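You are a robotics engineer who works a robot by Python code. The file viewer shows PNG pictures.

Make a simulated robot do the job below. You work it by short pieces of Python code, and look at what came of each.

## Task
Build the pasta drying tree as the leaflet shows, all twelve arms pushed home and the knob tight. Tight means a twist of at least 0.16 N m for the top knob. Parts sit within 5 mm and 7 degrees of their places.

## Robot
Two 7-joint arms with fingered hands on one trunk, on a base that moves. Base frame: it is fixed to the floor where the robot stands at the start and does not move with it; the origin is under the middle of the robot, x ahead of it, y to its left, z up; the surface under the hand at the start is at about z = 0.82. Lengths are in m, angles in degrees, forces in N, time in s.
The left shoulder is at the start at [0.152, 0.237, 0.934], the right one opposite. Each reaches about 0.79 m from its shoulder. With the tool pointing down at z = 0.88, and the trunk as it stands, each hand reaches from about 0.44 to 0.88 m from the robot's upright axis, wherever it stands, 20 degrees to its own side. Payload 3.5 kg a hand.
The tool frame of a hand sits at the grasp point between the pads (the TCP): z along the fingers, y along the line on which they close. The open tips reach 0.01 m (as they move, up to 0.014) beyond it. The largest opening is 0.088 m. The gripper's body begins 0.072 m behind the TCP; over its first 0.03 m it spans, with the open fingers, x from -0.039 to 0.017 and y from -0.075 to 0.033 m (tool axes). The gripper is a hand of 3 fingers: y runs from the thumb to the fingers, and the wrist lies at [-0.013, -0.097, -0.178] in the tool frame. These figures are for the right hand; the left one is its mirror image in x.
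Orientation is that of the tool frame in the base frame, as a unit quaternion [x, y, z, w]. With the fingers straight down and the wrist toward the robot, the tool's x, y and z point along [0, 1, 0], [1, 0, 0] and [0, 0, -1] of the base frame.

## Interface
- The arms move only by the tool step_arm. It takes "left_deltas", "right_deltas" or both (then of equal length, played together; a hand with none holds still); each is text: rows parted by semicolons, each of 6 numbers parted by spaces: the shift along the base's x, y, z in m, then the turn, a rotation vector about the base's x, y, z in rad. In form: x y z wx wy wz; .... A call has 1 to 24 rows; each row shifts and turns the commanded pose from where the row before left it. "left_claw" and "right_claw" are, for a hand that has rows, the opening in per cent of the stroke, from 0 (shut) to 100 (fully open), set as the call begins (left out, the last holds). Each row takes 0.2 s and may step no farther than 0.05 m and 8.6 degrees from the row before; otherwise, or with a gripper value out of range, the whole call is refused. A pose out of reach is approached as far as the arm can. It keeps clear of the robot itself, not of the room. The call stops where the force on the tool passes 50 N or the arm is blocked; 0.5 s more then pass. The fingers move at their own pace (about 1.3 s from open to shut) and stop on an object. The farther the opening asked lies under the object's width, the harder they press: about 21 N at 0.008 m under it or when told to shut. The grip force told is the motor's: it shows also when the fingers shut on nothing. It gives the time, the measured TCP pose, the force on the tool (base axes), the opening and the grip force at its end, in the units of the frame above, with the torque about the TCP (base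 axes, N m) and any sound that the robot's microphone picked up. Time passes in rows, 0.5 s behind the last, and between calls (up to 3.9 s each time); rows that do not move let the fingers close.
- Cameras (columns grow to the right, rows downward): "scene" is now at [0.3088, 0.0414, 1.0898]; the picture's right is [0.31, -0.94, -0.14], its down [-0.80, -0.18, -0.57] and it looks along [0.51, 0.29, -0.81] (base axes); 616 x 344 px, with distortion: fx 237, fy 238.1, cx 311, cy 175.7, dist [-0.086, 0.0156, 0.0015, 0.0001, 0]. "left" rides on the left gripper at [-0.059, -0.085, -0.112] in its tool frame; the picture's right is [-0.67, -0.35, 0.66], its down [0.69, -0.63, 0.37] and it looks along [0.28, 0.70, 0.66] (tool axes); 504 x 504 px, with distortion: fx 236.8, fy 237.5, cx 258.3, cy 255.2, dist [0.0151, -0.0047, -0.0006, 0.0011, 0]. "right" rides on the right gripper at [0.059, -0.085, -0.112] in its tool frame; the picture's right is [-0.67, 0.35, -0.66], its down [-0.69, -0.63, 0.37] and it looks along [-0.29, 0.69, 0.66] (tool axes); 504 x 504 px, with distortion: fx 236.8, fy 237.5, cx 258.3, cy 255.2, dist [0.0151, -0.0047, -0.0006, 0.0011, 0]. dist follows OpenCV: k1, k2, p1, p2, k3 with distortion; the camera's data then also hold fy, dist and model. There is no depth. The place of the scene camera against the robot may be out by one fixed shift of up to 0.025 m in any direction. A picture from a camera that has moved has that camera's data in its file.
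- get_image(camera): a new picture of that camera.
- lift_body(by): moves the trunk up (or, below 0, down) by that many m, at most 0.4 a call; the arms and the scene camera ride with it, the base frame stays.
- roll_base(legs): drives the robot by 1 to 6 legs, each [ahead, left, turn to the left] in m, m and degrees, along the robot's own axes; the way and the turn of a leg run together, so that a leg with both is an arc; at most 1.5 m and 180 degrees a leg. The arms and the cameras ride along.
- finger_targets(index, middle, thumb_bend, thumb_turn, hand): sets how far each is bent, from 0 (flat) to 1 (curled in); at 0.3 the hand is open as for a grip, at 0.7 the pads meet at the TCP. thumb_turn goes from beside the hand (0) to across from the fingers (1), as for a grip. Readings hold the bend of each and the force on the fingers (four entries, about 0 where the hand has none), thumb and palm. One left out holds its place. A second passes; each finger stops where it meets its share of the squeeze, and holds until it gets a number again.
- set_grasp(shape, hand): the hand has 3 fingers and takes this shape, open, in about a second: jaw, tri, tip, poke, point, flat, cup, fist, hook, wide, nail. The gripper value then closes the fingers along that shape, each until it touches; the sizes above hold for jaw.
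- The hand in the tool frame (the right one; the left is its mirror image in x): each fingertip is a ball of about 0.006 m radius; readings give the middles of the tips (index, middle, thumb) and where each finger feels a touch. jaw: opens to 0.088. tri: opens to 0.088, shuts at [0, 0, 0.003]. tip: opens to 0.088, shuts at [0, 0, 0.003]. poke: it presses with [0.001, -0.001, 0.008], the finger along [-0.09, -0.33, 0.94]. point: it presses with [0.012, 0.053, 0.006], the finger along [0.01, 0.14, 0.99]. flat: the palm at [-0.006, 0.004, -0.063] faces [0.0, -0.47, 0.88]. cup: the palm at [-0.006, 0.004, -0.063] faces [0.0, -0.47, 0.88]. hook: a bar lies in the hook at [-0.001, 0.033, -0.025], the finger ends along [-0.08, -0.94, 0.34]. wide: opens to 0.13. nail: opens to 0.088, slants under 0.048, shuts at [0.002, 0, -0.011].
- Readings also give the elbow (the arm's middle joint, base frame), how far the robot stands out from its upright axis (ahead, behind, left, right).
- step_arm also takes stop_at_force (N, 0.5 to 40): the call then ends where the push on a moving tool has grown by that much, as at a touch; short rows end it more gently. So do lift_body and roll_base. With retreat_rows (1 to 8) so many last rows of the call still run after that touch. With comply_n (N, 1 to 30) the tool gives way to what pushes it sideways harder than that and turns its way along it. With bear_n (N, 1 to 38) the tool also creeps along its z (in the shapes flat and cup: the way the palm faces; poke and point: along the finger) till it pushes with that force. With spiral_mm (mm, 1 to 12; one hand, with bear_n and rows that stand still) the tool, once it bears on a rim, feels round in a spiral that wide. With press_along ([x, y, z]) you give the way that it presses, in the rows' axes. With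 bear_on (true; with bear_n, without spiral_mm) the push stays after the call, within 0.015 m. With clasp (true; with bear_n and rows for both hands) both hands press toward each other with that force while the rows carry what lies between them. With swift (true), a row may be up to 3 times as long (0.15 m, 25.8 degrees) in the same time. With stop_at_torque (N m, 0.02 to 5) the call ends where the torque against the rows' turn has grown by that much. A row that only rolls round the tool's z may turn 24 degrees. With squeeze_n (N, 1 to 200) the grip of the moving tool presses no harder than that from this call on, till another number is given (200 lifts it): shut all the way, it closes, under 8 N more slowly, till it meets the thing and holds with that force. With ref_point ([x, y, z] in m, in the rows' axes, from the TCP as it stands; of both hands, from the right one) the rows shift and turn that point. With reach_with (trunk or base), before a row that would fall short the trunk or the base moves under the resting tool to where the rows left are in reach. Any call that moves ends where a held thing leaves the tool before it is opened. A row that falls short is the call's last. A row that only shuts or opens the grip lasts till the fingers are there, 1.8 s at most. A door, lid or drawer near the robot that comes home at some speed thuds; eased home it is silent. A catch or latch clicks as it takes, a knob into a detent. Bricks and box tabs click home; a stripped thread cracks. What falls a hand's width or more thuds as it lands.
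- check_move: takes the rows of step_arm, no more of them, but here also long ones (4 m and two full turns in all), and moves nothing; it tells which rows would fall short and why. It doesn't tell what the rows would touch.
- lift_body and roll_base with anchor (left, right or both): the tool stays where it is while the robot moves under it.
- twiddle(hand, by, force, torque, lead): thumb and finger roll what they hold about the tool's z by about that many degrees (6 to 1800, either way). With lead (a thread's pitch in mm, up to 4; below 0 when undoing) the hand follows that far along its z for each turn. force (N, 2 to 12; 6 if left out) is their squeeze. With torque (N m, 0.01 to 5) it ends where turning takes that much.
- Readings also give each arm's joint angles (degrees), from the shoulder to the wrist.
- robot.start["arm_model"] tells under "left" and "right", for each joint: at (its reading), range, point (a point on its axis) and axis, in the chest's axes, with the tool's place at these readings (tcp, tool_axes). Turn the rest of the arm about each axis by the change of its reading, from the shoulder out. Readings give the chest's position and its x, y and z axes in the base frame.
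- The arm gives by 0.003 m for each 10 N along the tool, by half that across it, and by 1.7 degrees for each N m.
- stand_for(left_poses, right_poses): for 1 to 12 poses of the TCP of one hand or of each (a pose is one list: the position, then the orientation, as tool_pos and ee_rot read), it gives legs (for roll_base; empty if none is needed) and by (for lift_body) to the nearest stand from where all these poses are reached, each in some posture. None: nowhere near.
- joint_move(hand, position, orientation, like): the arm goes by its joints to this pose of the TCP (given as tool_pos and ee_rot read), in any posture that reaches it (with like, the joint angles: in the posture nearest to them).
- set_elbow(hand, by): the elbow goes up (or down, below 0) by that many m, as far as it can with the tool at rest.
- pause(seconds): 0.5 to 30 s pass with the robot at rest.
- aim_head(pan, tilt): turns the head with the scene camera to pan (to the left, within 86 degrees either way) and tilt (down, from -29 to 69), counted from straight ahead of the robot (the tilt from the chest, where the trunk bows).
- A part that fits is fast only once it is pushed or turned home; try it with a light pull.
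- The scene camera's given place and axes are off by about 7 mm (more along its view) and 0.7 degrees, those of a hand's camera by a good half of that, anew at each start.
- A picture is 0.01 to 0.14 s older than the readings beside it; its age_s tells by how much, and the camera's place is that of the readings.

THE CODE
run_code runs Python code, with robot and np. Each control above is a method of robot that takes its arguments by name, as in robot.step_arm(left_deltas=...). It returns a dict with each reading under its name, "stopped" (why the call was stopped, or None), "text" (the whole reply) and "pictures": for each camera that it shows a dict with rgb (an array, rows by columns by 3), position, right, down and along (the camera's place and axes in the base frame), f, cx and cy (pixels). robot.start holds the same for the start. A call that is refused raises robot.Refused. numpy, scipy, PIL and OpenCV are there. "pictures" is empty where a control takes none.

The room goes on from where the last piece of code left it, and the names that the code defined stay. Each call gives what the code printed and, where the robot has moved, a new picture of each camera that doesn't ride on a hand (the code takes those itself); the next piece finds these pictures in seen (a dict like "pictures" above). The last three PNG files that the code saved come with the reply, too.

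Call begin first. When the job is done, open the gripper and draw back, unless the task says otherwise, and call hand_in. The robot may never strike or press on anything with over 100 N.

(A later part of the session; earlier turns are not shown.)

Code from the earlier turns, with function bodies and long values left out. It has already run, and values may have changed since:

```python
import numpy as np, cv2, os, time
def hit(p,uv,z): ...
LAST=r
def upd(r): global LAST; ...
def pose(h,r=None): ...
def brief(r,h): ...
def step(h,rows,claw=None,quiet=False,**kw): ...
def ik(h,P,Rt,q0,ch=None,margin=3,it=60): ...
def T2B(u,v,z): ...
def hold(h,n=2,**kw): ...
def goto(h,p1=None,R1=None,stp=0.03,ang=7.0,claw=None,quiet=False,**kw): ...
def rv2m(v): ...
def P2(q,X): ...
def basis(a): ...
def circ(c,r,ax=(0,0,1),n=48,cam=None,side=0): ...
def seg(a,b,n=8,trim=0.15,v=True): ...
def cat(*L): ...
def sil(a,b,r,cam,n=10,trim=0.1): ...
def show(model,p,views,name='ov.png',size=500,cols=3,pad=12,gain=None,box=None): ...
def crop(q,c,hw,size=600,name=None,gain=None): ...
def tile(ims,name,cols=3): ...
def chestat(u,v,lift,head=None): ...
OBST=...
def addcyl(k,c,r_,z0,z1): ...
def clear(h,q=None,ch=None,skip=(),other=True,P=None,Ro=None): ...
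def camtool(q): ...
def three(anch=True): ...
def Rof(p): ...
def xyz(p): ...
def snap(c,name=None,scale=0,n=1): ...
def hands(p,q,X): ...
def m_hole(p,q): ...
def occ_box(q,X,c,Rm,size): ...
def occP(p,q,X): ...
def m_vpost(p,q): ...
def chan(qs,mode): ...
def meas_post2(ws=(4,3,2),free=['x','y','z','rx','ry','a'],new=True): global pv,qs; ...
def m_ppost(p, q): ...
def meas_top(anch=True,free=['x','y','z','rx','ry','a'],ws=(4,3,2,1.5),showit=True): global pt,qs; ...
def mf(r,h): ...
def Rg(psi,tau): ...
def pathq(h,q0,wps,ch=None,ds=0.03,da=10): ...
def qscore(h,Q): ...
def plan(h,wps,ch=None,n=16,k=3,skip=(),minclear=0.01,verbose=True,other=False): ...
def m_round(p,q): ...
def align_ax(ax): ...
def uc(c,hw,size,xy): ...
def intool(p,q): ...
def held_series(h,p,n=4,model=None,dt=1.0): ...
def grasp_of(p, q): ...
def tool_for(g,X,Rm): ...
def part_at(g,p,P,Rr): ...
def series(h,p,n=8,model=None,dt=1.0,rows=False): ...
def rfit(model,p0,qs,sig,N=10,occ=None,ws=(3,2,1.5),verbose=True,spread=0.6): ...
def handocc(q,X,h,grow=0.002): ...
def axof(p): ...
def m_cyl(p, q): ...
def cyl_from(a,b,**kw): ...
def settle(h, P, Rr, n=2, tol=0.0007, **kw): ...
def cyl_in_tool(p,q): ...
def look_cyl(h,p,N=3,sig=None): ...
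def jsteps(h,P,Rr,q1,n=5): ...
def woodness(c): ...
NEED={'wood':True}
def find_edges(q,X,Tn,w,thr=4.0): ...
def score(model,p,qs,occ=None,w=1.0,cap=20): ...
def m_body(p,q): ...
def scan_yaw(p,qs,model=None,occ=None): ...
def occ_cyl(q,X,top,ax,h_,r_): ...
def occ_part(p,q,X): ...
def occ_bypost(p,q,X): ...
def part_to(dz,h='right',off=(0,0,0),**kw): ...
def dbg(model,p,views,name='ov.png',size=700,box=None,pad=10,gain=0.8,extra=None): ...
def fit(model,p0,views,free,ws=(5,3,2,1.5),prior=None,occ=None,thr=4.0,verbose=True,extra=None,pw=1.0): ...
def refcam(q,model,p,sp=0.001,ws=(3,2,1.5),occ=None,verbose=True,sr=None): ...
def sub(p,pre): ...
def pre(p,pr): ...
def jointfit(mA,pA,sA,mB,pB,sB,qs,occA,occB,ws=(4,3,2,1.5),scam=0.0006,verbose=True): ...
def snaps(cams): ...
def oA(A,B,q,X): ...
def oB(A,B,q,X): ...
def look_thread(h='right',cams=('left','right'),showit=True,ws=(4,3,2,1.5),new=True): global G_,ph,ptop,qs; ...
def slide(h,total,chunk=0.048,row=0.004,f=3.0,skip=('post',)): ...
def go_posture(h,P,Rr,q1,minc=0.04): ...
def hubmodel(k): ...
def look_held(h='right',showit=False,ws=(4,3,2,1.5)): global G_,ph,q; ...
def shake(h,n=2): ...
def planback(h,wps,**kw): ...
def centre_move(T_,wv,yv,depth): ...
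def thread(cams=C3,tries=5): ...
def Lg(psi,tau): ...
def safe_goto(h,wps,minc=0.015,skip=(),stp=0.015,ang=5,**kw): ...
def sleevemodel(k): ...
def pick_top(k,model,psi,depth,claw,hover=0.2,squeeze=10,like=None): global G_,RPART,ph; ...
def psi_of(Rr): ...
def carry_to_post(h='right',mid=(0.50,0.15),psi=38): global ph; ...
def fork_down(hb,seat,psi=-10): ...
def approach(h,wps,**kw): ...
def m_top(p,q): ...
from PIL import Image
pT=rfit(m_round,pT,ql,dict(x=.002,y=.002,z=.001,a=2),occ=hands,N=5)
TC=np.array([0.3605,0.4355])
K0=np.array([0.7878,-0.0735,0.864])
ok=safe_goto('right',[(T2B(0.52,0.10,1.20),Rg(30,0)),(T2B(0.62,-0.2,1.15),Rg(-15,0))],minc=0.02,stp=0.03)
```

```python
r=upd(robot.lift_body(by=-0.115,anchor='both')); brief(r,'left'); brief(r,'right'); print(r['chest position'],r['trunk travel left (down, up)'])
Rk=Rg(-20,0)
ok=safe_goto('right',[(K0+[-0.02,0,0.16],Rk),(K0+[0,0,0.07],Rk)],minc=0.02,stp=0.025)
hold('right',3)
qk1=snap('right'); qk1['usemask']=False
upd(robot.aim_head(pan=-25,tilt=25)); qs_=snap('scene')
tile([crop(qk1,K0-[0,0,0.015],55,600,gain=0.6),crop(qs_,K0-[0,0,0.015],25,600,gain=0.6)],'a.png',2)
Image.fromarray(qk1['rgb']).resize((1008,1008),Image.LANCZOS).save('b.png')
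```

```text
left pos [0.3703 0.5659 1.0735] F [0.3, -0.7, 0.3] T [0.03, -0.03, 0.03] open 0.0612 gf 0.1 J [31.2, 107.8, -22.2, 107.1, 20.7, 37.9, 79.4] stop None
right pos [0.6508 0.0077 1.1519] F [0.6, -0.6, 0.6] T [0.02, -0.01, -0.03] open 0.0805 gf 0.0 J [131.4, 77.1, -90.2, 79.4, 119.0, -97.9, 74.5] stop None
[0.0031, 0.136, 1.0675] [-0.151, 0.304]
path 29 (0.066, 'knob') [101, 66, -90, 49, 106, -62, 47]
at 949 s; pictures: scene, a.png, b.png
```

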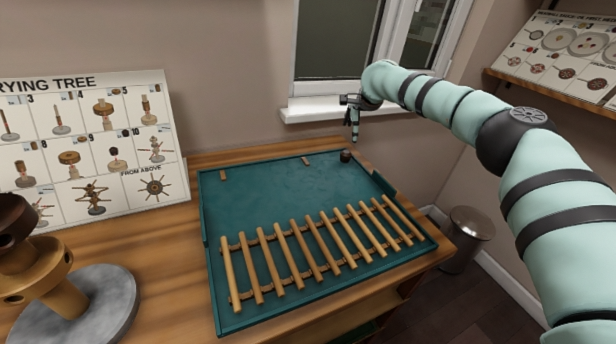

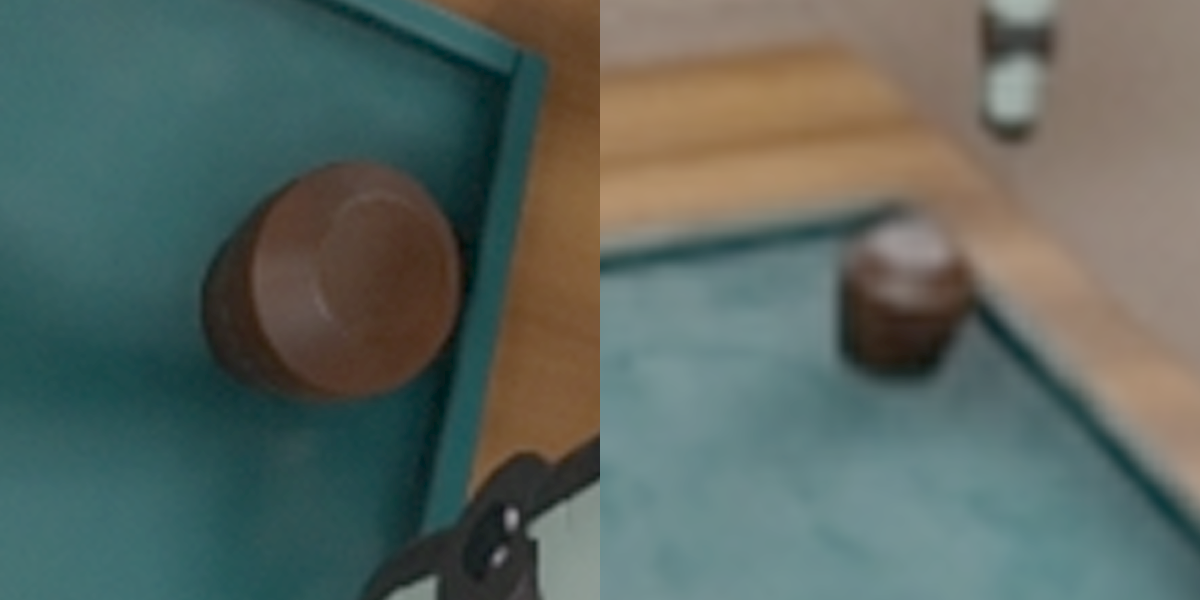

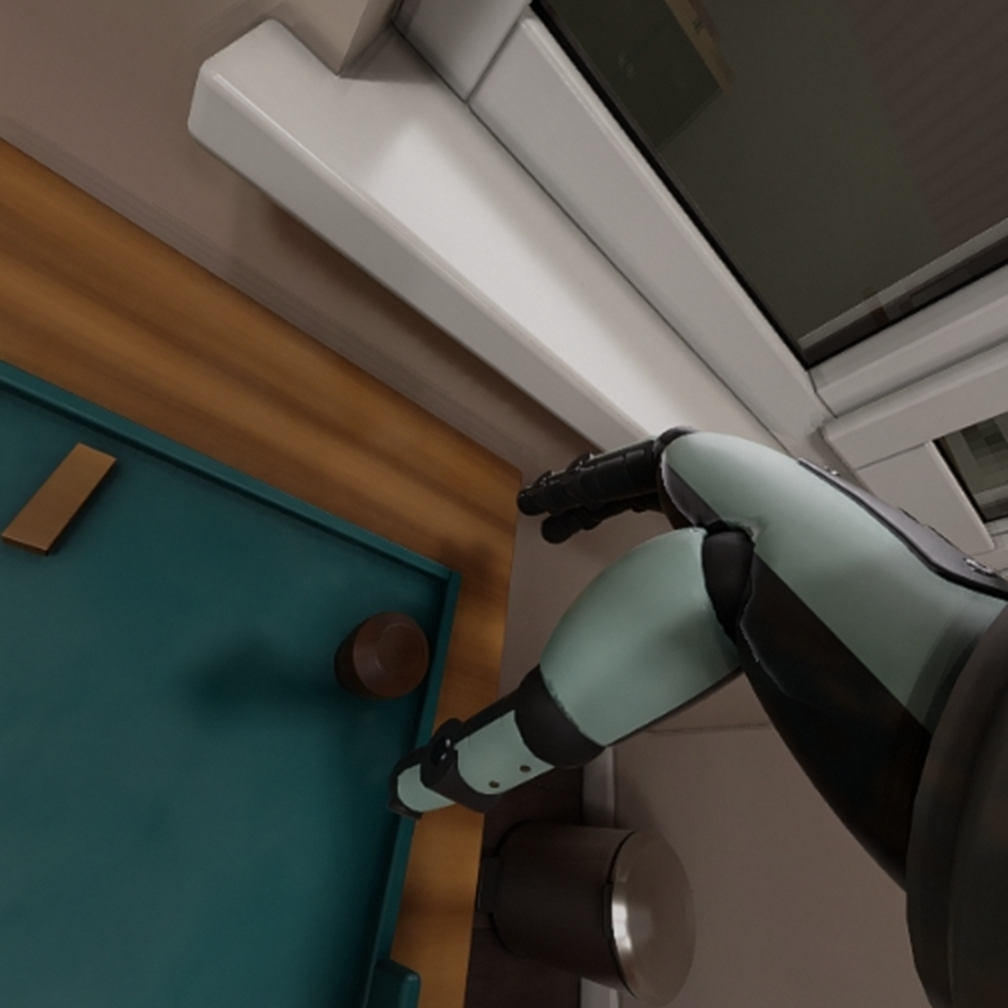

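```python
r=goto('right',K0+[0,0,0.025],Rk,stp=0.015,stop_at_force=4); hold('right',3)
qk2=snap('right'); qk2['usemask']=False
# a flatter view: hand pulled back toward the camera side
cdir=np.array(qk2['position'])-K0; cdir[2]=0; cdir/=np.linalg.norm(cdir); print(cdir)
ok=safe_goto('right',[(K0+[0,0,0.04],Rk),(K0+cdir*0.06+[0,0,0.03],Rk),(K0+cdir*0.06+[0,0,-0.005],Rk)],minc=0.008,stp=0.015,stop_at_force=4); hold('right',3)
qk3=snap('right'); qk3['usemask']=False
tile([crop(q,K0-[0,0,0.015],55,600,gain=0.6) for q in (qk2,qk3)],'a.png',2)
```

```text
right pos [ 0.7867 -0.0731  0.8894] F [0.7, -0.1, 0.2] T [0.0, -0.01, 0.01] open 0.0805 gf 0.1 J [95.9, 65.6, -88.8, 51.4, 102.0, -57.1, 48.1] stop None
   >> right joints allow a turn about the tool's z of: [50.0, -30.0]
   T [ 0.7217 -0.3215  0.8894] err mm [-1.1  0.4  0.4] deg [0.3 0.2 0.2]
[-0.8  0.6  0. ]
path 29 (0.001, 'knob') [97, 70, -94, 71, 89, -56, 69]
at 955 s; pictures: scene, a.png
```

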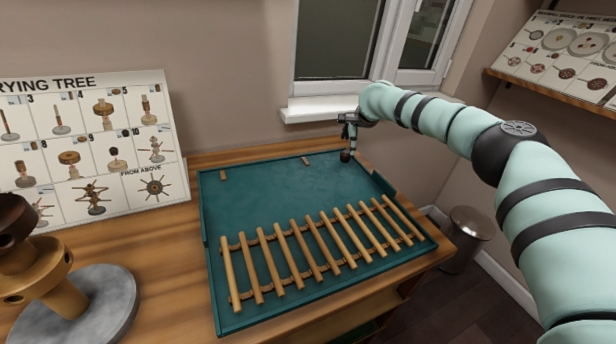

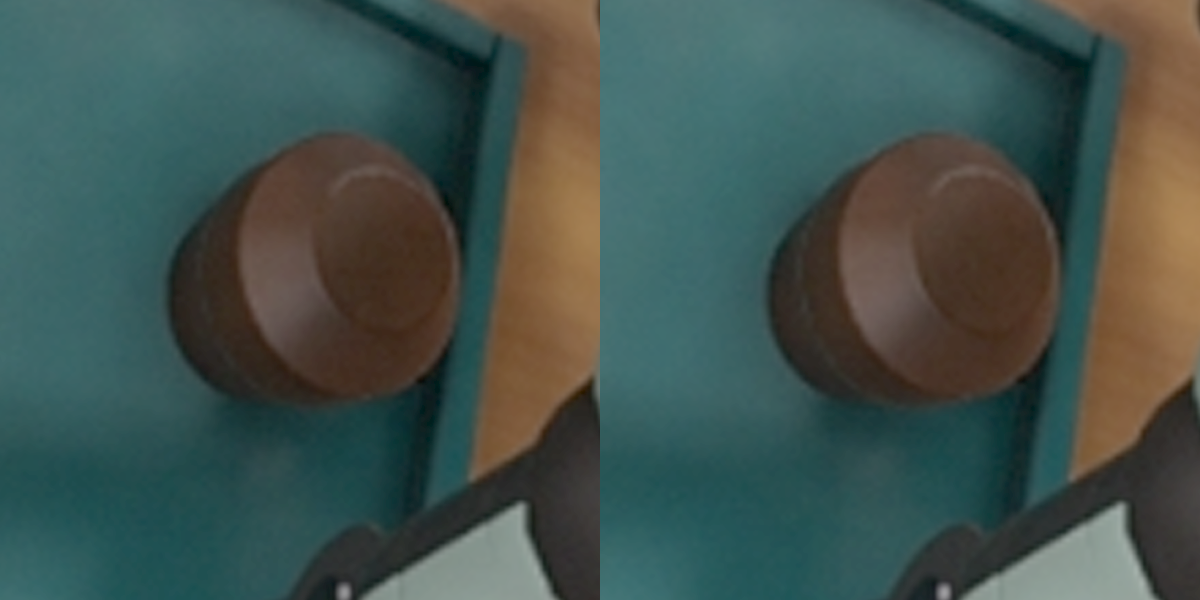

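```python
def m_knob(p,q):
    Rm=rv2m(np.radians([p.get('rx',0),p.get('ry',0),0])); ax=Rm[:,2]; b=xyz(p); cam=q['position']
    prof=[(p['r0'],0),(p['r1'],p['h1']),(p['r2'],p['h2']),(p['r3'],p['h3'])]
    out=[]; cam=np.array(cam)
    e1,e2,a=basis(ax); n=36; th=np.linspace(0,2*np.pi,n,endpoint=False); rad=np.cos(th)[:,None]*e1+np.sin(th)[:,None]*e2; T=np.cross(a,rad)
    # face normals: bottom, three cones, top
    def nrm(i):
        if i<0: return np.tile(-a,(n,1))
        if i>2: return np.tile(a,(n,1))
        dr=prof[i+1][0]-prof[i][0]; dh=prof[i+1][1]-prof[i][1]; v=rad*dh-a*dr; return v/np.linalg.norm(v,axis=1,keepdims=True)
    for i,(r_,h_) in enumerate(prof):
        X=b+a*h_+r_*rad; d=cam-X; d/=np.linalg.norm(d,axis=1,keepdims=True)
        f0=np.sum(nrm(i-1)*d,1); f1=np.sum(nrm(i)*d,1)
        v=(f0*f1<0)
        if p.get('inner',1) and i in (2,3): v|=(f0>0.2)&(f1>0.2)
        out.append((X,T,v))
    for i in range(3):
        (ra,ha),(rb,hb)=prof[i],prof[i+1]; c=b+a*ha; d=cam-c; dz=d@a; dp=d-a*dz; D=np.linalg.norm(dp); u=dp/D; w=np.cross(a,u)
        cs=(ra+(rb-ra)/(hb-ha)*dz)/D; ok=abs(cs)<0.95; cs=np.clip(cs,-0.95,0.95); sn=np.sqrt(1-cs*cs)
        for sg in (1,-1):
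            rr=u*cs+w*sn*sg; out.append(seg(c+ra*rr,b+a*hb+rb*rr,5,0.15,ok))
    return cat(*out)
NEED['wood']=False
qs_['usemask']=False
pk=dict(x=0.7878,y=-0.0735,z=0.8265,r0=0.0135,r1=0.017,r2=0.018,r3=0.0105,h1=0.012,h2=0.029,h3=0.038)
pk=rfit(m_knob,pk,[qk1,qk2,qs_],dict(x=.002,y=.002,z=.0003,r0=.0015,r1=.001,r2=.001,r3=.001,h1=.003,h2=.003,h3=.002),occ=hands,N=25)
show(m_knob,pk,[qk1,qk2,qs_],'a.png',gain=0.6)
```

```text
{'x': 0.7931, 'y': -0.0763, 'z': 0.8265, 'r0': 0.0125, 'r1': 0.016, 'r2': 0.0182, 'r3': 0.0106, 'h1': 0.0111, 'h2': 0.0295, 'h3': 0.0354}
   n,inl [(69, 50), (69, 36), (102, 97)] med [0.42, 0.55, 0.24]
at 955 s; pictures: a.png
```

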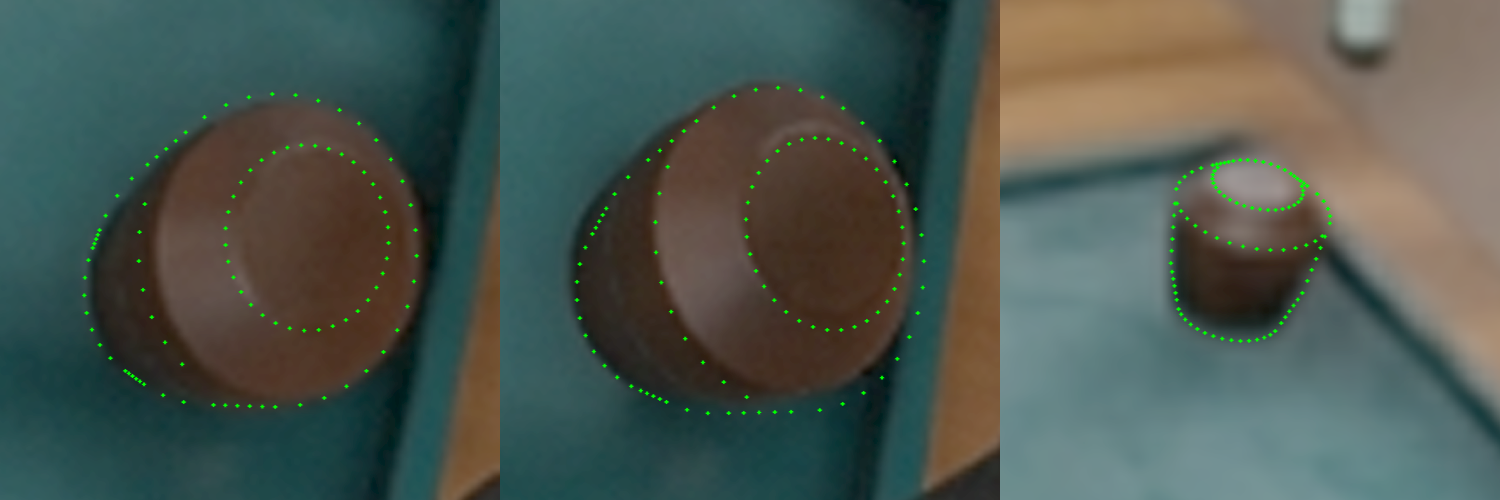

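```python
c_=P2(qk2,K0-[0,0,0.015])[0]
def px(x,y): return np.array(c_)+(np.array([x,y])-300)*110/600
# top face centre (386,250), widest ring centre (350,268)
for z in (0.860,0.862,0.864,0.866): print(z,hit(qk2,px(386,250),z).round(4),hit(qk2,px(349,268),z-0.009).round(4))
best=None
for h3 in (0.034,0.036,0.038,0.040):
  for dh in (0.006,0.008,0.010):
    t=hit(qk2,px(386,250),0.8265+h3)
    p=dict(x=t[0],y=t[1],z=0.8265,r0=0.013,r1=0.016,r2=0.018,r3=0.0105,h1=0.011,h2=h3-dh,h3=h3)
    sig=dict(x=.002,y=.002,r0=.0015,r1=.001,r2=.001,r3=.001,h1=.003,h2=.003,h3=.002)
    p=fit(m_knob,p,[qk2,qk3],list(sig),ws=(2,1.5,1),prior={k:(p[k],s*2) for k,s in sig.items()},occ=hands,thr=2,verbose=False)
    s=sum(b for a,b in p['_q'])
    if best is None or s>best[0]: best=(s,p)
pk=best[1]; print({k:round(float(v),4) for k,v in pk.items() if k[0]!='_'},pk['_q'])
show(m_knob,pk,[qk2,qk1,qs_],'a.png',gain=0.5)
im=crop(qk2,K0-[0,0,0.015],36,900).astype(float); im2=crop(qk3,K0-[0,0,0.015],36,900).astype(float); im=(im+im2)/2
Image.fromarray(np.clip((im/90)**0.7*255,0,255).astype('u1')).save('b.png')
```

```text
0.86 [ 0.7953 -0.0763  0.86  ] [ 0.795  -0.0767  0.851 ]
0.862 [ 0.7941 -0.0755  0.862 ] [ 0.7938 -0.0758  0.853 ]
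0.864 [ 0.7928 -0.0746  0.864 ] [ 0.7927 -0.075   0.855 ]
0.866 [ 0.7916 -0.0737  0.866 ] [ 0.7915 -0.0742  0.857 ]
{'x': 0.7954, 'y': -0.0762, 'z': 0.8265, 'r0': 0.0148, 'r1': 0.0171, 'r2': 0.0178, 'r3': 0.0114, 'h1': 0.0098, 'h2': 0.0267, 'h3': 0.0335} [(91, 88), (92, 86)]
at 955 s; pictures: a.png, b.png
```

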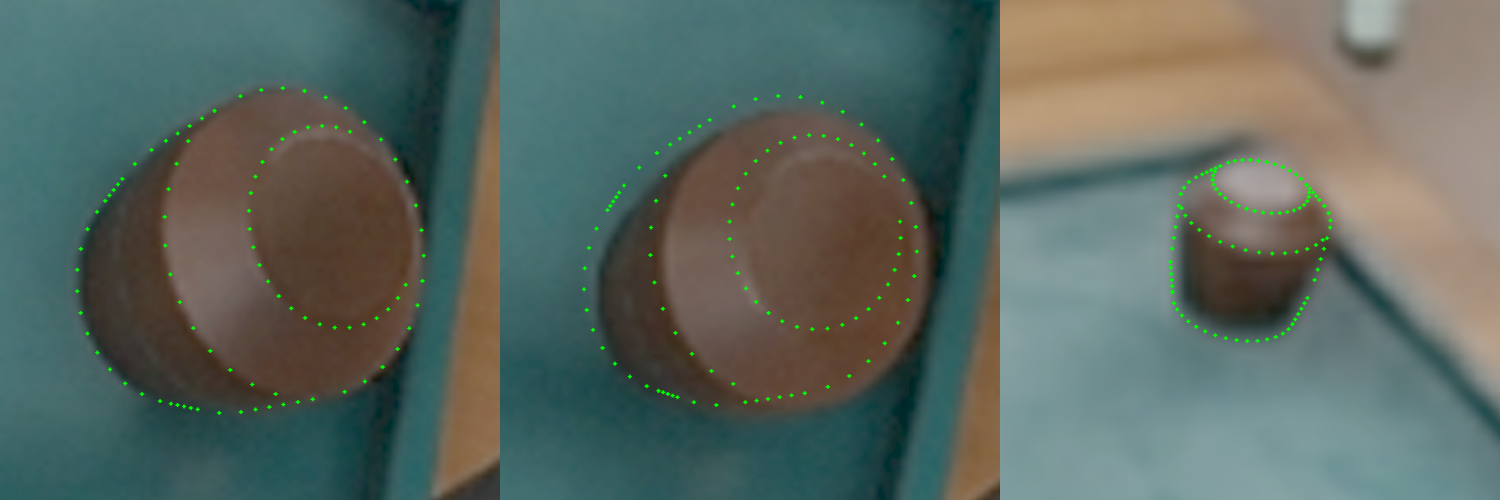

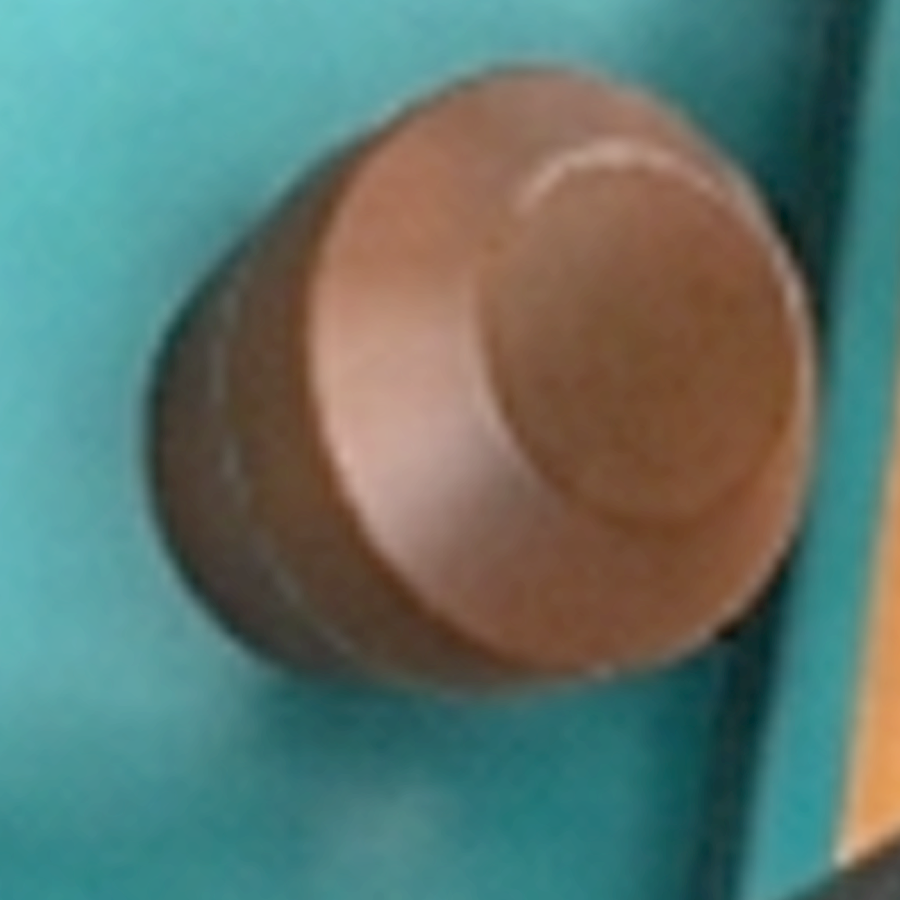

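```python
KP=dict(pk)
def knob_in_tool(p,q,hgrip=0.019):
    P,Rr=camtool(q); ax=rv2m(np.radians([p.get('rx',0),p.get('ry',0),0]))[:,2]
    c=Rr.inv().apply(xyz(p)+ax*hgrip-P); a=Rr.inv().apply(ax)
    print('knob waist in tool',(c*1000).round(1),'axis',a.round(3),'tips',np.round(np.array(LAST['right_fingertips'])*1000,1).tolist(),LAST['right_finger forces'],LAST['right_opening']); return c,a
r=step('right',[np.zeros(6)]*4,claw=72,quiet=True)
Pk=np.r_[xyz(pk)[:2],0.8265+0.019+0.003]
goto('right',Pk+[0,0,0.032],Rk,stp=0.01,quiet=True); hold('right',3)
q=snap('right'); q['usemask']=False
pk=fit(m_knob,pk,[q],['x','y'],ws=(5,4,3,2,1.5),occ=hands,thr=2); c,a=knob_in_tool(pk,q); show(m_knob,pk,[q],'a.png',gain=0.5,pad=40)
```

```text
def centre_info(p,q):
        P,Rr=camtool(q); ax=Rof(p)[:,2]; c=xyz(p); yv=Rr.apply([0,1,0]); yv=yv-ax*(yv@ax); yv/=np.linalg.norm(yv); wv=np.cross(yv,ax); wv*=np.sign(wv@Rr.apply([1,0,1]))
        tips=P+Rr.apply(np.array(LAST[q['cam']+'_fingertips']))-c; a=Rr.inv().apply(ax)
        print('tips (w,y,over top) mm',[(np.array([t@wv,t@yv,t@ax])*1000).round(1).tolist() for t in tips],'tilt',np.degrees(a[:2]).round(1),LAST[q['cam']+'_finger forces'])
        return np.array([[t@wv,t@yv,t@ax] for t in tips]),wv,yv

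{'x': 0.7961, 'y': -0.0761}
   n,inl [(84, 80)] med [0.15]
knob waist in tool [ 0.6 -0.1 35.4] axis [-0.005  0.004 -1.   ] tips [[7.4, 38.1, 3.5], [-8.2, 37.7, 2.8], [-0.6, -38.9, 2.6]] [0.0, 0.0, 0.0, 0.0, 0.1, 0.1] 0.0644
at 960 s; pictures: scene, a.png
```

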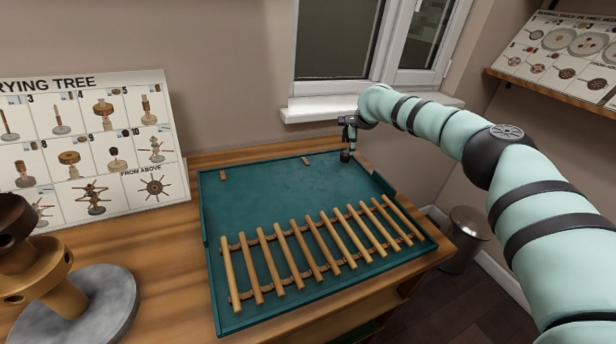

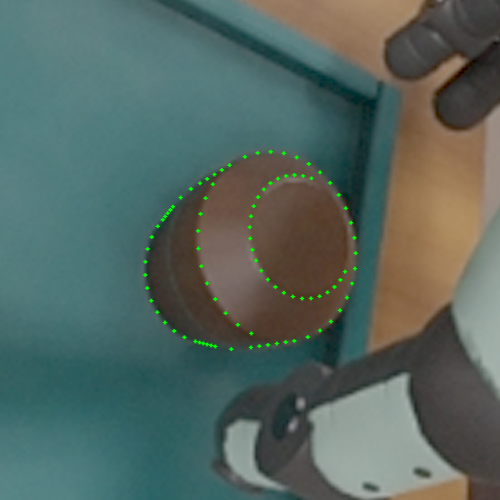

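```python
P,Rr=pose('right'); d=Rr.apply(c-np.array([-0.0004,-0.0005,0.003]))
r=step('right',[[d[0],d[1],0,0,0,0]]+[[0,0,d[2]/7,0,0,0]]*7+[np.zeros(6)]*3,stop_at_force=3)
q=snap('right'); q['usemask']=False; qk4=q
pk=fit(m_knob,pk,[q],['x','y'],ws=(5,4,3,2,1.5),occ=hands,thr=2); c,a=knob_in_tool(pk,q); show(m_knob,pk,[q],'a.png',gain=0.5,pad=40,size=800)
```

```text
right pos [ 0.7952 -0.0775  0.8485] F [0.2, 0.3, 0.5] T [0.0, 0.01, 0.01] open 0.0644 gf 0.1 J [91.6, 61.3, -88.0, 45.3, 100.5, -52.4, 44.7] stop None
   >> left_mean force: [-0.07, -0.11, 0.18] | right_mean force: [-0.21, 0.36, -0.07] | right joints allow a turn about the tool's z of: [40.0, -30.0]
{'x': 0.7951, 'y': -0.0759}
   n,inl [(63, 52)] med [0.4]
knob waist in tool [-0.6 -1.8  2.7] axis [-0.005  0.002 -1.   ] tips [[7.4, 38.1, 3.5], [-8.2, 37.7, 2.8], [-0.6, -38.9, 2.6]] [0.0, 0.0, 0.0, 0.0, 0.1, 0.1] 0.0644
at 962 s; pictures: scene, a.png
```

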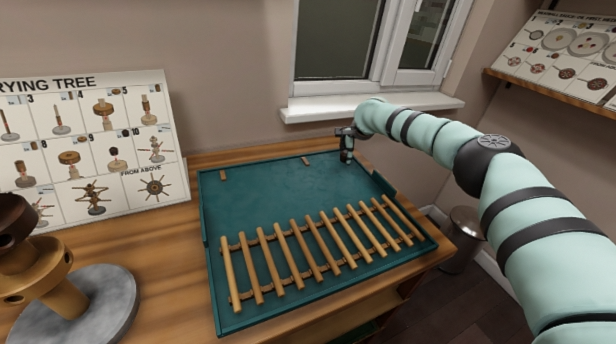

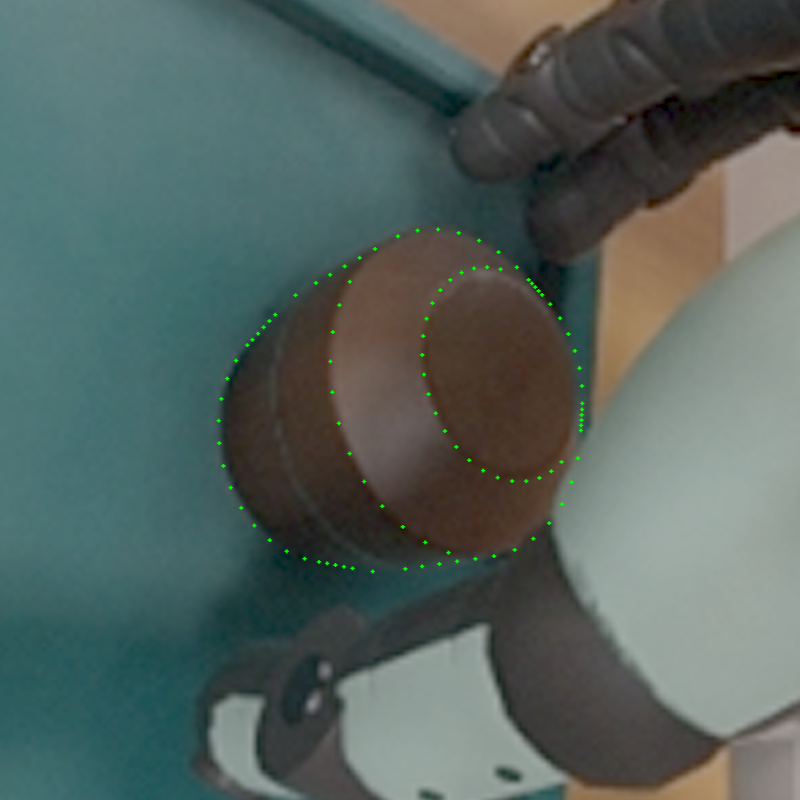

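```python
p=dict(pk,r0=0.014,r1=0.0175,r2=0.0175,h1=0.015,r3=0.0105)
sig=dict(x=.002,y=.002,r0=.0015,r1=.0007,r2=.0007,r3=.001,h1=.002,h2=.002,h3=.002)
p=fit(m_knob,p,[qk4],list(sig),ws=(2,1.5,1),prior={k:(p[k],s*2) for k,s in sig.items()},occ=hands,thr=2)
c_=P2(qk4,xyz(p)+[0,0,0.018])[0]; hw=45; s=900/(2*hw)
im=crop(qk4,c_,hw,900,gain=0.5)
for h_,col in ((0.012,(255,0,0)),(0.016,(0,255,0)),(0.020,(0,0,255)),(p['h2'],(255,255,0))):
    X,T,v=circ(xyz(p)+[0,0,h_],p['r2'],(0,0,1),48,np.array(qk4['position']),1)
    for a_ in (P2(qk4,X[v])-c_)*s+450: cv2.circle(im,(int(a_[0]),int(a_[1])),2,col,-1)
Image.fromarray(im).save('a.png')
```

```text
{'x': 0.7954, 'y': -0.0757, 'r0': 0.0146, 'r1': 0.0175, 'r2': 0.0175, 'r3': 0.011, 'h1': 0.016, 'h2': 0.0266, 'h3': 0.0331}
   n,inl [(66, 59)] med [0.09]
at 962 s; pictures: a.png
```

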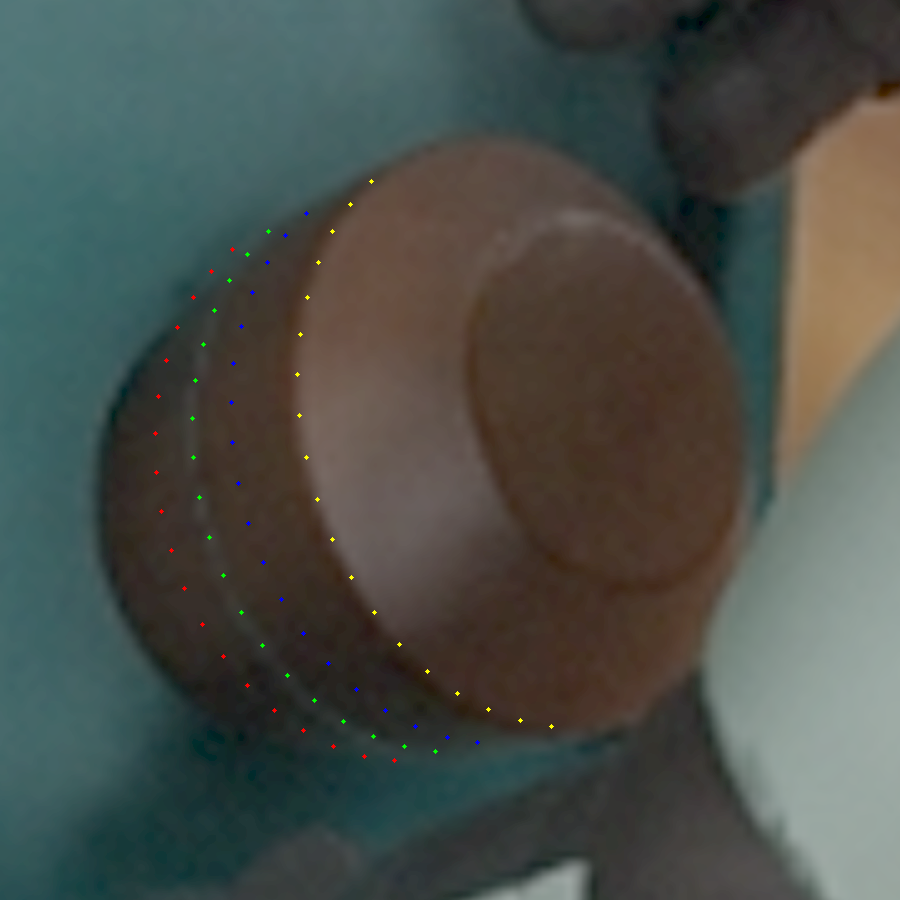

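```python
pk=p; KP=dict(pk); c,a=knob_in_tool(pk,qk4)
P,Rr=pose('right'); d=Rr.apply(np.r_[c[:2]-np.array([-0.0004,-0.0005]),0])
r=step('right',[[d[0],d[1],0.0003,0,0,0]]+[np.zeros(6)]*3,quiet=True)
r=step('right',[np.zeros(6)]*8,claw=0,squeeze_n=10)
def look_knob(showit=False,name='a.png'):
    global pk,GK,q
    q=snap('right'); q['usemask']=False
    P,Rr=camtool(q); X=P+Rr.apply(GK[0]); ax=Rr.apply(GK[1]); p0=dict(pk,x=X[0],y=X[1],z=X[2],**align_ax(ax))
    sig=dict(x=.002,y=.002,z=.0007,rx=2,ry=2)
    pk=fit(m_knob,p0,[q],list(sig),ws=(4,3,2,1.5),occ=hands,thr=2,prior={k:(p0[k],s) for k,s in sig.items()},verbose=False); print(pk['_q'],end=' ')
    GK=(Rr.inv().apply(xyz(pk)-P),Rr.inv().apply(rv2m(np.radians([pk['rx'],pk['ry'],0]))[:,2]))
    knob_in_tool(pk,q)
    if showit: show(m_knob,pk,[q],name,gain=0.5,pad=30,size=700)
q=snap('right'); P,Rr=camtool(q); GK=(Rr.inv().apply(xyz(pk)-P),Rr.inv().apply([0,0,1.]))
look_knob()
r=step('right',[[0,0,0.002,0,0,0]]*4+[np.zeros(6)]*2); look_knob(True)
```

```text
knob waist in tool [-0.4 -1.6  2.7] axis [-0.005  0.002 -1.   ] tips [[7.4, 38.1, 3.5], [-8.2, 37.7, 2.8], [-0.6, -38.9, 2.6]] [0.0, 0.0, 0.0, 0.0, 0.1, 0.1] 0.0644
right pos [ 0.7956 -0.0763  0.8497] F [0.4, -0.5, -0.3] T [0.0, -0.02, 0.03] open 0.0291 gf 9.7 J [91.6, 61.8, -88.1, 46.2, 100.2, -52.4, 45.3] stop None
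   >> left_mean force: [0.01, 0.24, 0.17] | right_mean force: [0.0, 0.11, -0.03] | right_touch: [[0.0073, 0.0144, 0.0029], [-0.0057, 0.0148, 0.0033], [-0.0001, -0.0191, 0.0018]] | right joints allow a turn about the tool's z of: [40.0, -30.0]
[(48, 38)] knob waist in tool [-1.1 -0.4  5. ] axis [ 0.006  0.    -1.   ] tips [[8.2, 19.3, 2.8], [-8.1, 17.4, 3.0], [0.5, -24.0, 2.7]] [5.3, 4.4, 0.0, 0.0, 9.9, 0.1] 0.0291
right pos [ 0.7937 -0.0758  0.8583] F [0.8, 0.0, 0.4] T [0.01, -0.02, 0.02] open 0.0291 gf 10.0 J [92.3, 62.2, -87.8, 46.6, 100.4, -53.5, 45.5] stop None
   >> left_mean force: [-0.29, -0.23, 0.05] | right_mean force: [0.1, 0.16, -0.37] | right_touch: [[0.0067, 0.0148, 0.0034], [-0.006, 0.0157, 0.0028], [0.0001, -0.0203, 0.0014]] | right joints allow a turn about the tool's z of: [40.0, -30.0]
[(48, 38)] knob waist in tool [-1.2 -0.8  4.8] axis [ 0.013  0.011 -1.   ] tips [[8.2, 19.3, 2.8], [-8.1, 17.4, 3.0], [0.5, -24.0, 2.7]] [5.3, 4.6, 0.1, 0.0, 9.8, 0.0] 0.0291
at 968 s; pictures: scene, a.png
```

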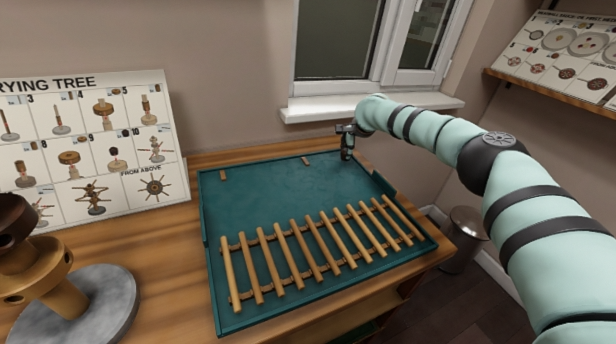

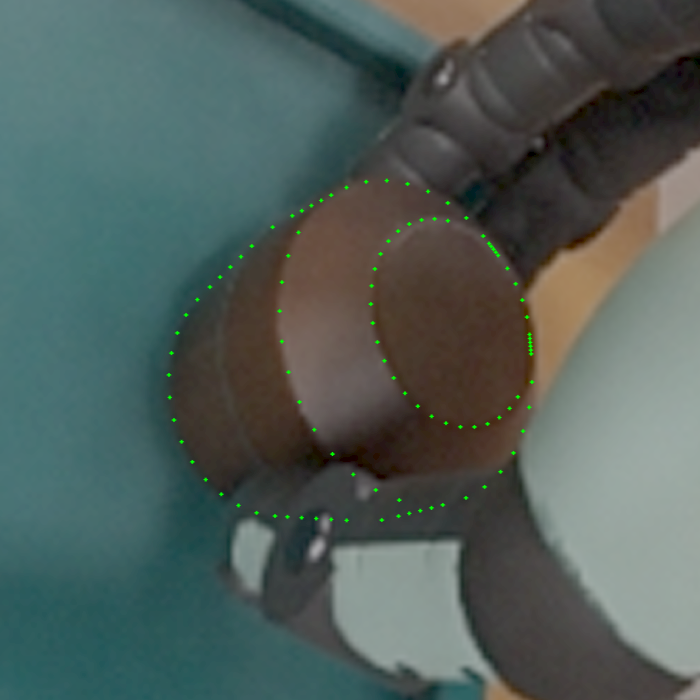

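```python
r=step('right',([[0,0,0.01,0,0,0],[0,0,-0.01,0,0,0]]*3+[np.zeros(6)]*3),quiet=True); upd(robot.pause(seconds=2)); look_knob()
OBST.pop('knob',None)
ok=safe_goto('right',[(Pk+[0,0,0.06],Rk),(T2B(0.62,-0.2,1.12),Rg(-15,0))],minc=0.01,stp=0.025); print(ok); look_knob()
r=upd(robot.lift_body(by=0.115,anchor='both')); print(r['stopped'],r['chest position'],r['trunk travel left (down, up)']); upd(robot.aim_head(pan=22,tilt=25))
print(LAST['right_joint angles'],LAST['left_joint angles'])
Ps=np.r_[TC,1.14+0.0238]
for psi in (120,100,80,60,30,0,-20):
    Q=pathq('right',LAST['right_joint angles'],[pose('right'),(T2B(0.52,0.1,1.21),Rg(30,0)),(Ps+[0,0,0.04],Rg(50,0)),(Ps,Rg(50,0)),(Ps,Rg(psi,0))])
    print(psi,None if Q is None else (round(qscore('right',Q)),Q[-1].round().astype(int).tolist(),clear('right',Q[-1],skip=('post','h3','stack'))))
```

```text
[(53, 48)] knob waist in tool [-0.6 -1.2  4.6] axis [ 0.003  0.008 -1.   ] tips [[6.6, 18.1, 2.9], [-7.1, 18.7, 3.3], [0.8, -24.2, 1.2]] [5.4, 5.8, 0.0, 0.0, 9.7, 0.0] 0.029
path 25 (0.031, 'table') [128, 78, -91, 83, 116, -93, 75]
True
[(56, 47)] knob waist in tool [-0.5 -1.4  4.3] axis [-0.009  0.005 -1.   ] tips [[7.9, 18.4, 3.6], [-8.8, 17.4, 3.9], [0.8, -24.2, 1.2]] [5.3, 4.4, 0.0, 0.0, 10.1, 0.1] 0.0289
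None [-0.0378, 0.1209, 1.1881] [-0.266, 0.189]
[106.9, 71.7, -95.3, 83.4, 101.9, -72.4, 73.7] [33.5, 82.9, -38.1, 95.5, 1.2, 37.9, 77.9]
120 None
100 (24, [109, 10, -59, 45, 140, -92, -14], (0.083, 'other'))
80 (36, [110, 17, -66, 61, 128, -77, 9], (0.074, 'other'))
60 (39, [115, 21, -75, 70, 118, -69, 36], (0.072, 'other'))
30 (42, [126, 19, -88, 74, 112, -72, 76], (0.078, 'other'))
0 (33, [135, 10, -98, 65, 123, -85, 107], (0.098, 'other'))
-20 (25, [138, 2, -103, 53, 137, -98, 123], (0.105, 'h2'))
at 980 s; pictures: scene
```

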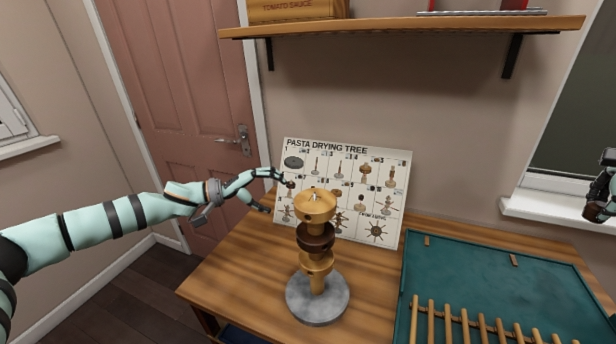

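```python
R0k=Rg(85,0)
ok=safe_goto('right',[(T2B(0.52,0.1,1.21),Rg(30,0)),(Ps+[0,0,0.04],R0k)],minc=0.015,stp=0.025,skip=()); print(ok); hold('right',3); look_knob()
qs=three()
tile([crop(q,np.r_[TC,1.16],hw,600,gain=0.6) for q,hw in zip(qs,(90,70,45))],'a.png')
```

```text
path 27 (0.059, 'post') [114, 15, -64, 52, 137, -85, 3]
True
[(50, 47)] knob waist in tool [-0.8 -1.7  4. ] axis [-0.008  0.002 -1.   ] tips [[7.9, 18.4, 3.6], [-8.8, 17.4, 3.9], [0.2, -23.8, 2.2]] [5.3, 4.9, 0.0, 0.0, 9.5, 0.0] 0.0279
at 987 s; pictures: scene, a.png
```

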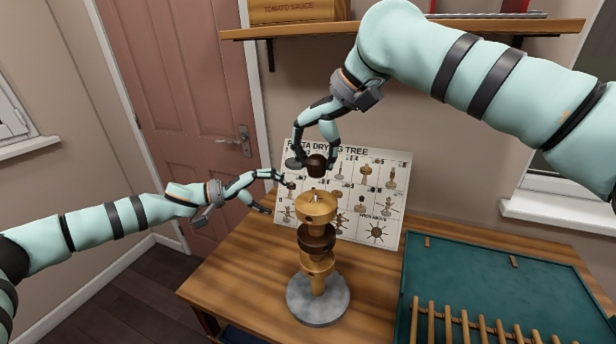

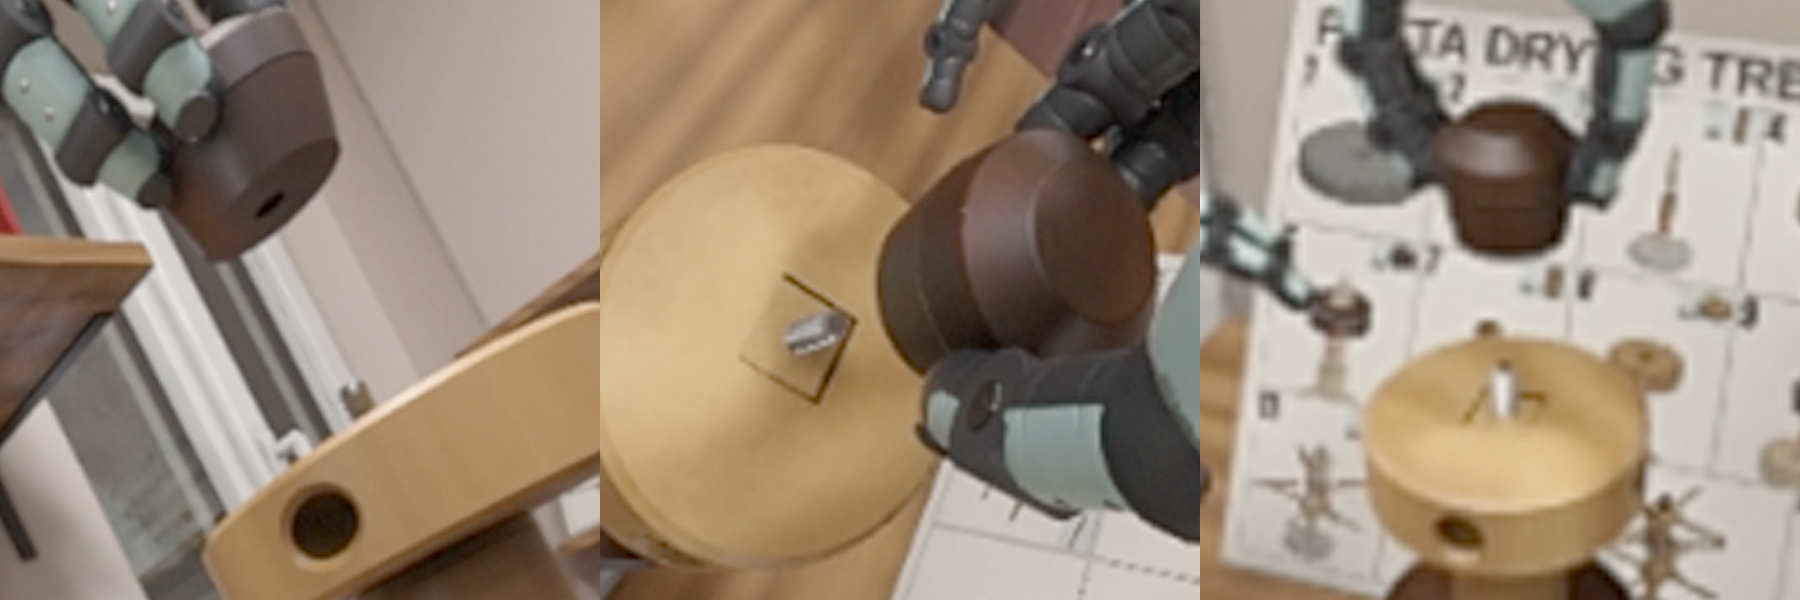

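```python
def m_hs(p,q):
    a=m_round(p,q); c=xyz(p); ax=Rof(p)[:,2]; cam=q['position']
    return cat(a,sil(c,c+ax*p['hs'],0.003,cam,6,0.15),circ(c+ax*p['hs'],0.0027,ax,12,cam,-1 if (cam-c)@ax>0.03 else 1))
def m_knob2(p,q):
    a=m_knob(p,q); ax=rv2m(np.radians([p.get('rx',0),p.get('ry',0),0]))[:,2]; d=np.array(q['position'])-xyz(p); vv=(d@ax)/np.linalg.norm(d)<-0.2
    c=circ(xyz(p),p.get('rh',0.003),ax,12); c2=circ(xyz(p),p['r0'],ax,24,np.array(q['position']),1)
    return cat(a,(c[0],c[1],c[2]&vv),(c2[0],c2[1],c2[2]&vv))
def kax(p): return rv2m(np.radians([p.get('rx',0),p.get('ry',0),0]))[:,2]
oK=lambda A,B,q,X: hands(A,q,X)|occ_cyl(q,X,xyz(B),Rof(B)[:,2],0.026,0.041)
def oH(A,B,q,X):
    o=hands(A,q,X)|occ_cyl(q,X,xyz(A)+kax(A)*0.031,kax(A),0.017,0.0185)|occ_cyl(q,X,xyz(A)+kax(A)*0.016,kax(A),0.015,0.016)
    return o|(occ_cyl(q,X,xyz(B)-[0,0,0.002],Rof(B)[:,2],0.022,0.038))
pT.update(hs=0.015)
def look_ks(shape=False,showit=True,new=True,ws=(4,3,2,1.5),cams=('left','right','scene')):
    global pk,pT,qs,GK
    if new: qs=snaps(cams)
    qh=[q for q in qs if q['cam']=='right'][0]; P,Rr=camtool(qh); X=P+Rr.apply(GK[0]); p0=dict(pk,x=X[0],y=X[1],z=X[2],**align_ax(Rr.apply(GK[1])))
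    sA=dict(x=.002,y=.002,z=.002,rx=1.5,ry=1.5); sB=dict(x=(TC[0],.0015),y=(TC[1],.0015),z=(1.124,.0005),a=1.)
    if shape: sA.update(r0=.001,r1=.0005,r2=.0005,r3=.001,h1=.002,h2=.002,h3=.002); sB.update(hs=.002)
    pk,pT,pj,mm=jointfit(m_knob2,p0,sA,m_hs,pT,sB,qs,oK,oH,ws=ws)
    t=np.array([pj['cam%d%s'%(qh['i'],c)] for c in 'xyz']); GK=(Rr.inv().apply(xyz(pk)-P-t),Rr.inv().apply(kax(pk)))
    e=xyz(pk)-xyz(pT)-[0,0,pT['hs']]
    print('hub',xyz(pT).round(4),round(pT['a'],1),'mouth-studtop mm',(e*1000).round(2),'tilt',round(pk['rx'],2),round(pk['ry'],2),'grip',(GK[0]*1000).round(1))
    if shape: print({k:round(float(pk[k]),4) for k in ('r0','r1','r2','r3','h1','h2','h3')},pT['hs'])
    if showit: dbg(mm,pj,qs,size=600,box=[xyz(pT)+[0.03,0,0],xyz(pT)-[0.03,0,0],xyz(pT)+[0,0.03,0],xyz(pT)-[0,0.03,0],xyz(pk)+[0,0,0.04]])
    return e
e=look_ks(True)
```

```text
n,inl [(135, 108), (151, 114), (187, 147)] cams [[0.0, 0.0, -0.1], [0.0, 0.0, -0.0], [-0.0, 0.0, 0.1]]
hub [0.3608 0.435  1.124 ] 21.4 mouth-studtop mm [-0.63 -3.97 44.02] tilt -0.2 -0.05 grip [-0.2 -2.8 21.7]
{'r0': 0.0145, 'r1': 0.0176, 'r2': 0.0175, 'r3': 0.0109, 'h1': 0.0163, 'h2': 0.0266, 'h3': 0.033} 0.014257945882725947
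at 987 s; pictures: ov.png
```

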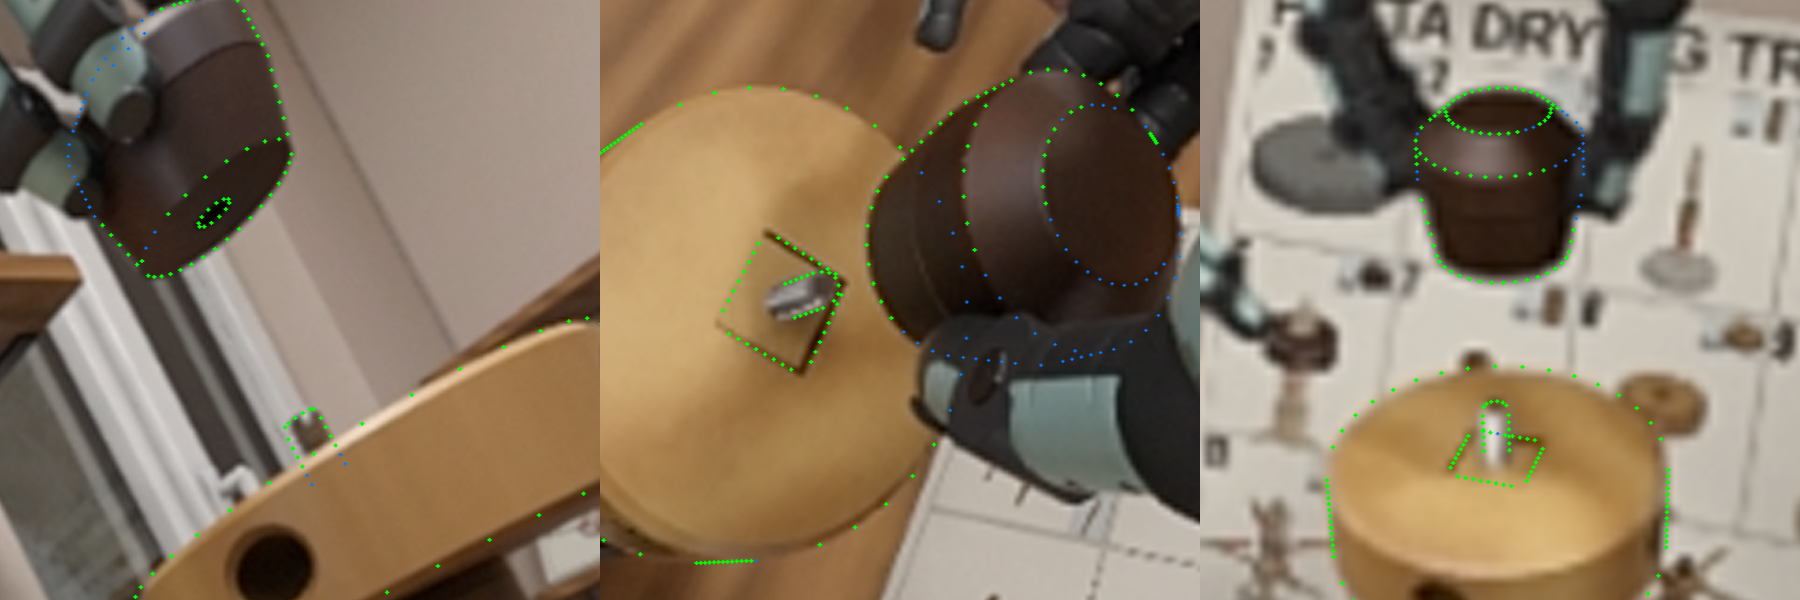

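```python
d=np.array([-e[0],-e[1],0.003-e[2]])
r=step('right',[[d[0],d[1],0,0,0,0]]+[[0,0,d[2]/6,0,0,0]]*6+[np.zeros(6)]*3,stop_at_force=3,quiet=True); print(r['stopped'])
e=look_ks(showit=False)
for i in range(3):
    if np.linalg.norm(e[:2])<0.0004: break
    r=step('right',[[-e[0],-e[1],0,0,0,0]]+[np.zeros(6)]*3,quiet=True); e=look_ks()
```

```text
None
  n,inl [(137, 87), (111, 94), (159, 137)] cams [[-0.0, -0.0, -0.0], [0.0, 0.1, 0.1], [-0.0, -0.1, -0.0]]
hub [0.3608 0.4352 1.1239] 21.3 mouth-studtop mm [0.48 0.35 1.31] tilt -1.05 0.7 grip [-0.  -2.9 22. ]
  n,inl [(134, 95), (115, 95), (160, 140)] cams [[0.0, 0.0, 0.0], [0.0, 0.1, 0.1], [-0.0, -0.0, -0.0]]
hub [0.3608 0.4351 1.1239] 21.3 mouth-studtop mm [0.18 0.24 1.15] tilt -0.7 0.62 grip [ 0.3 -2.9 22.2]
at 991 s; pictures: scene, ov.png
```

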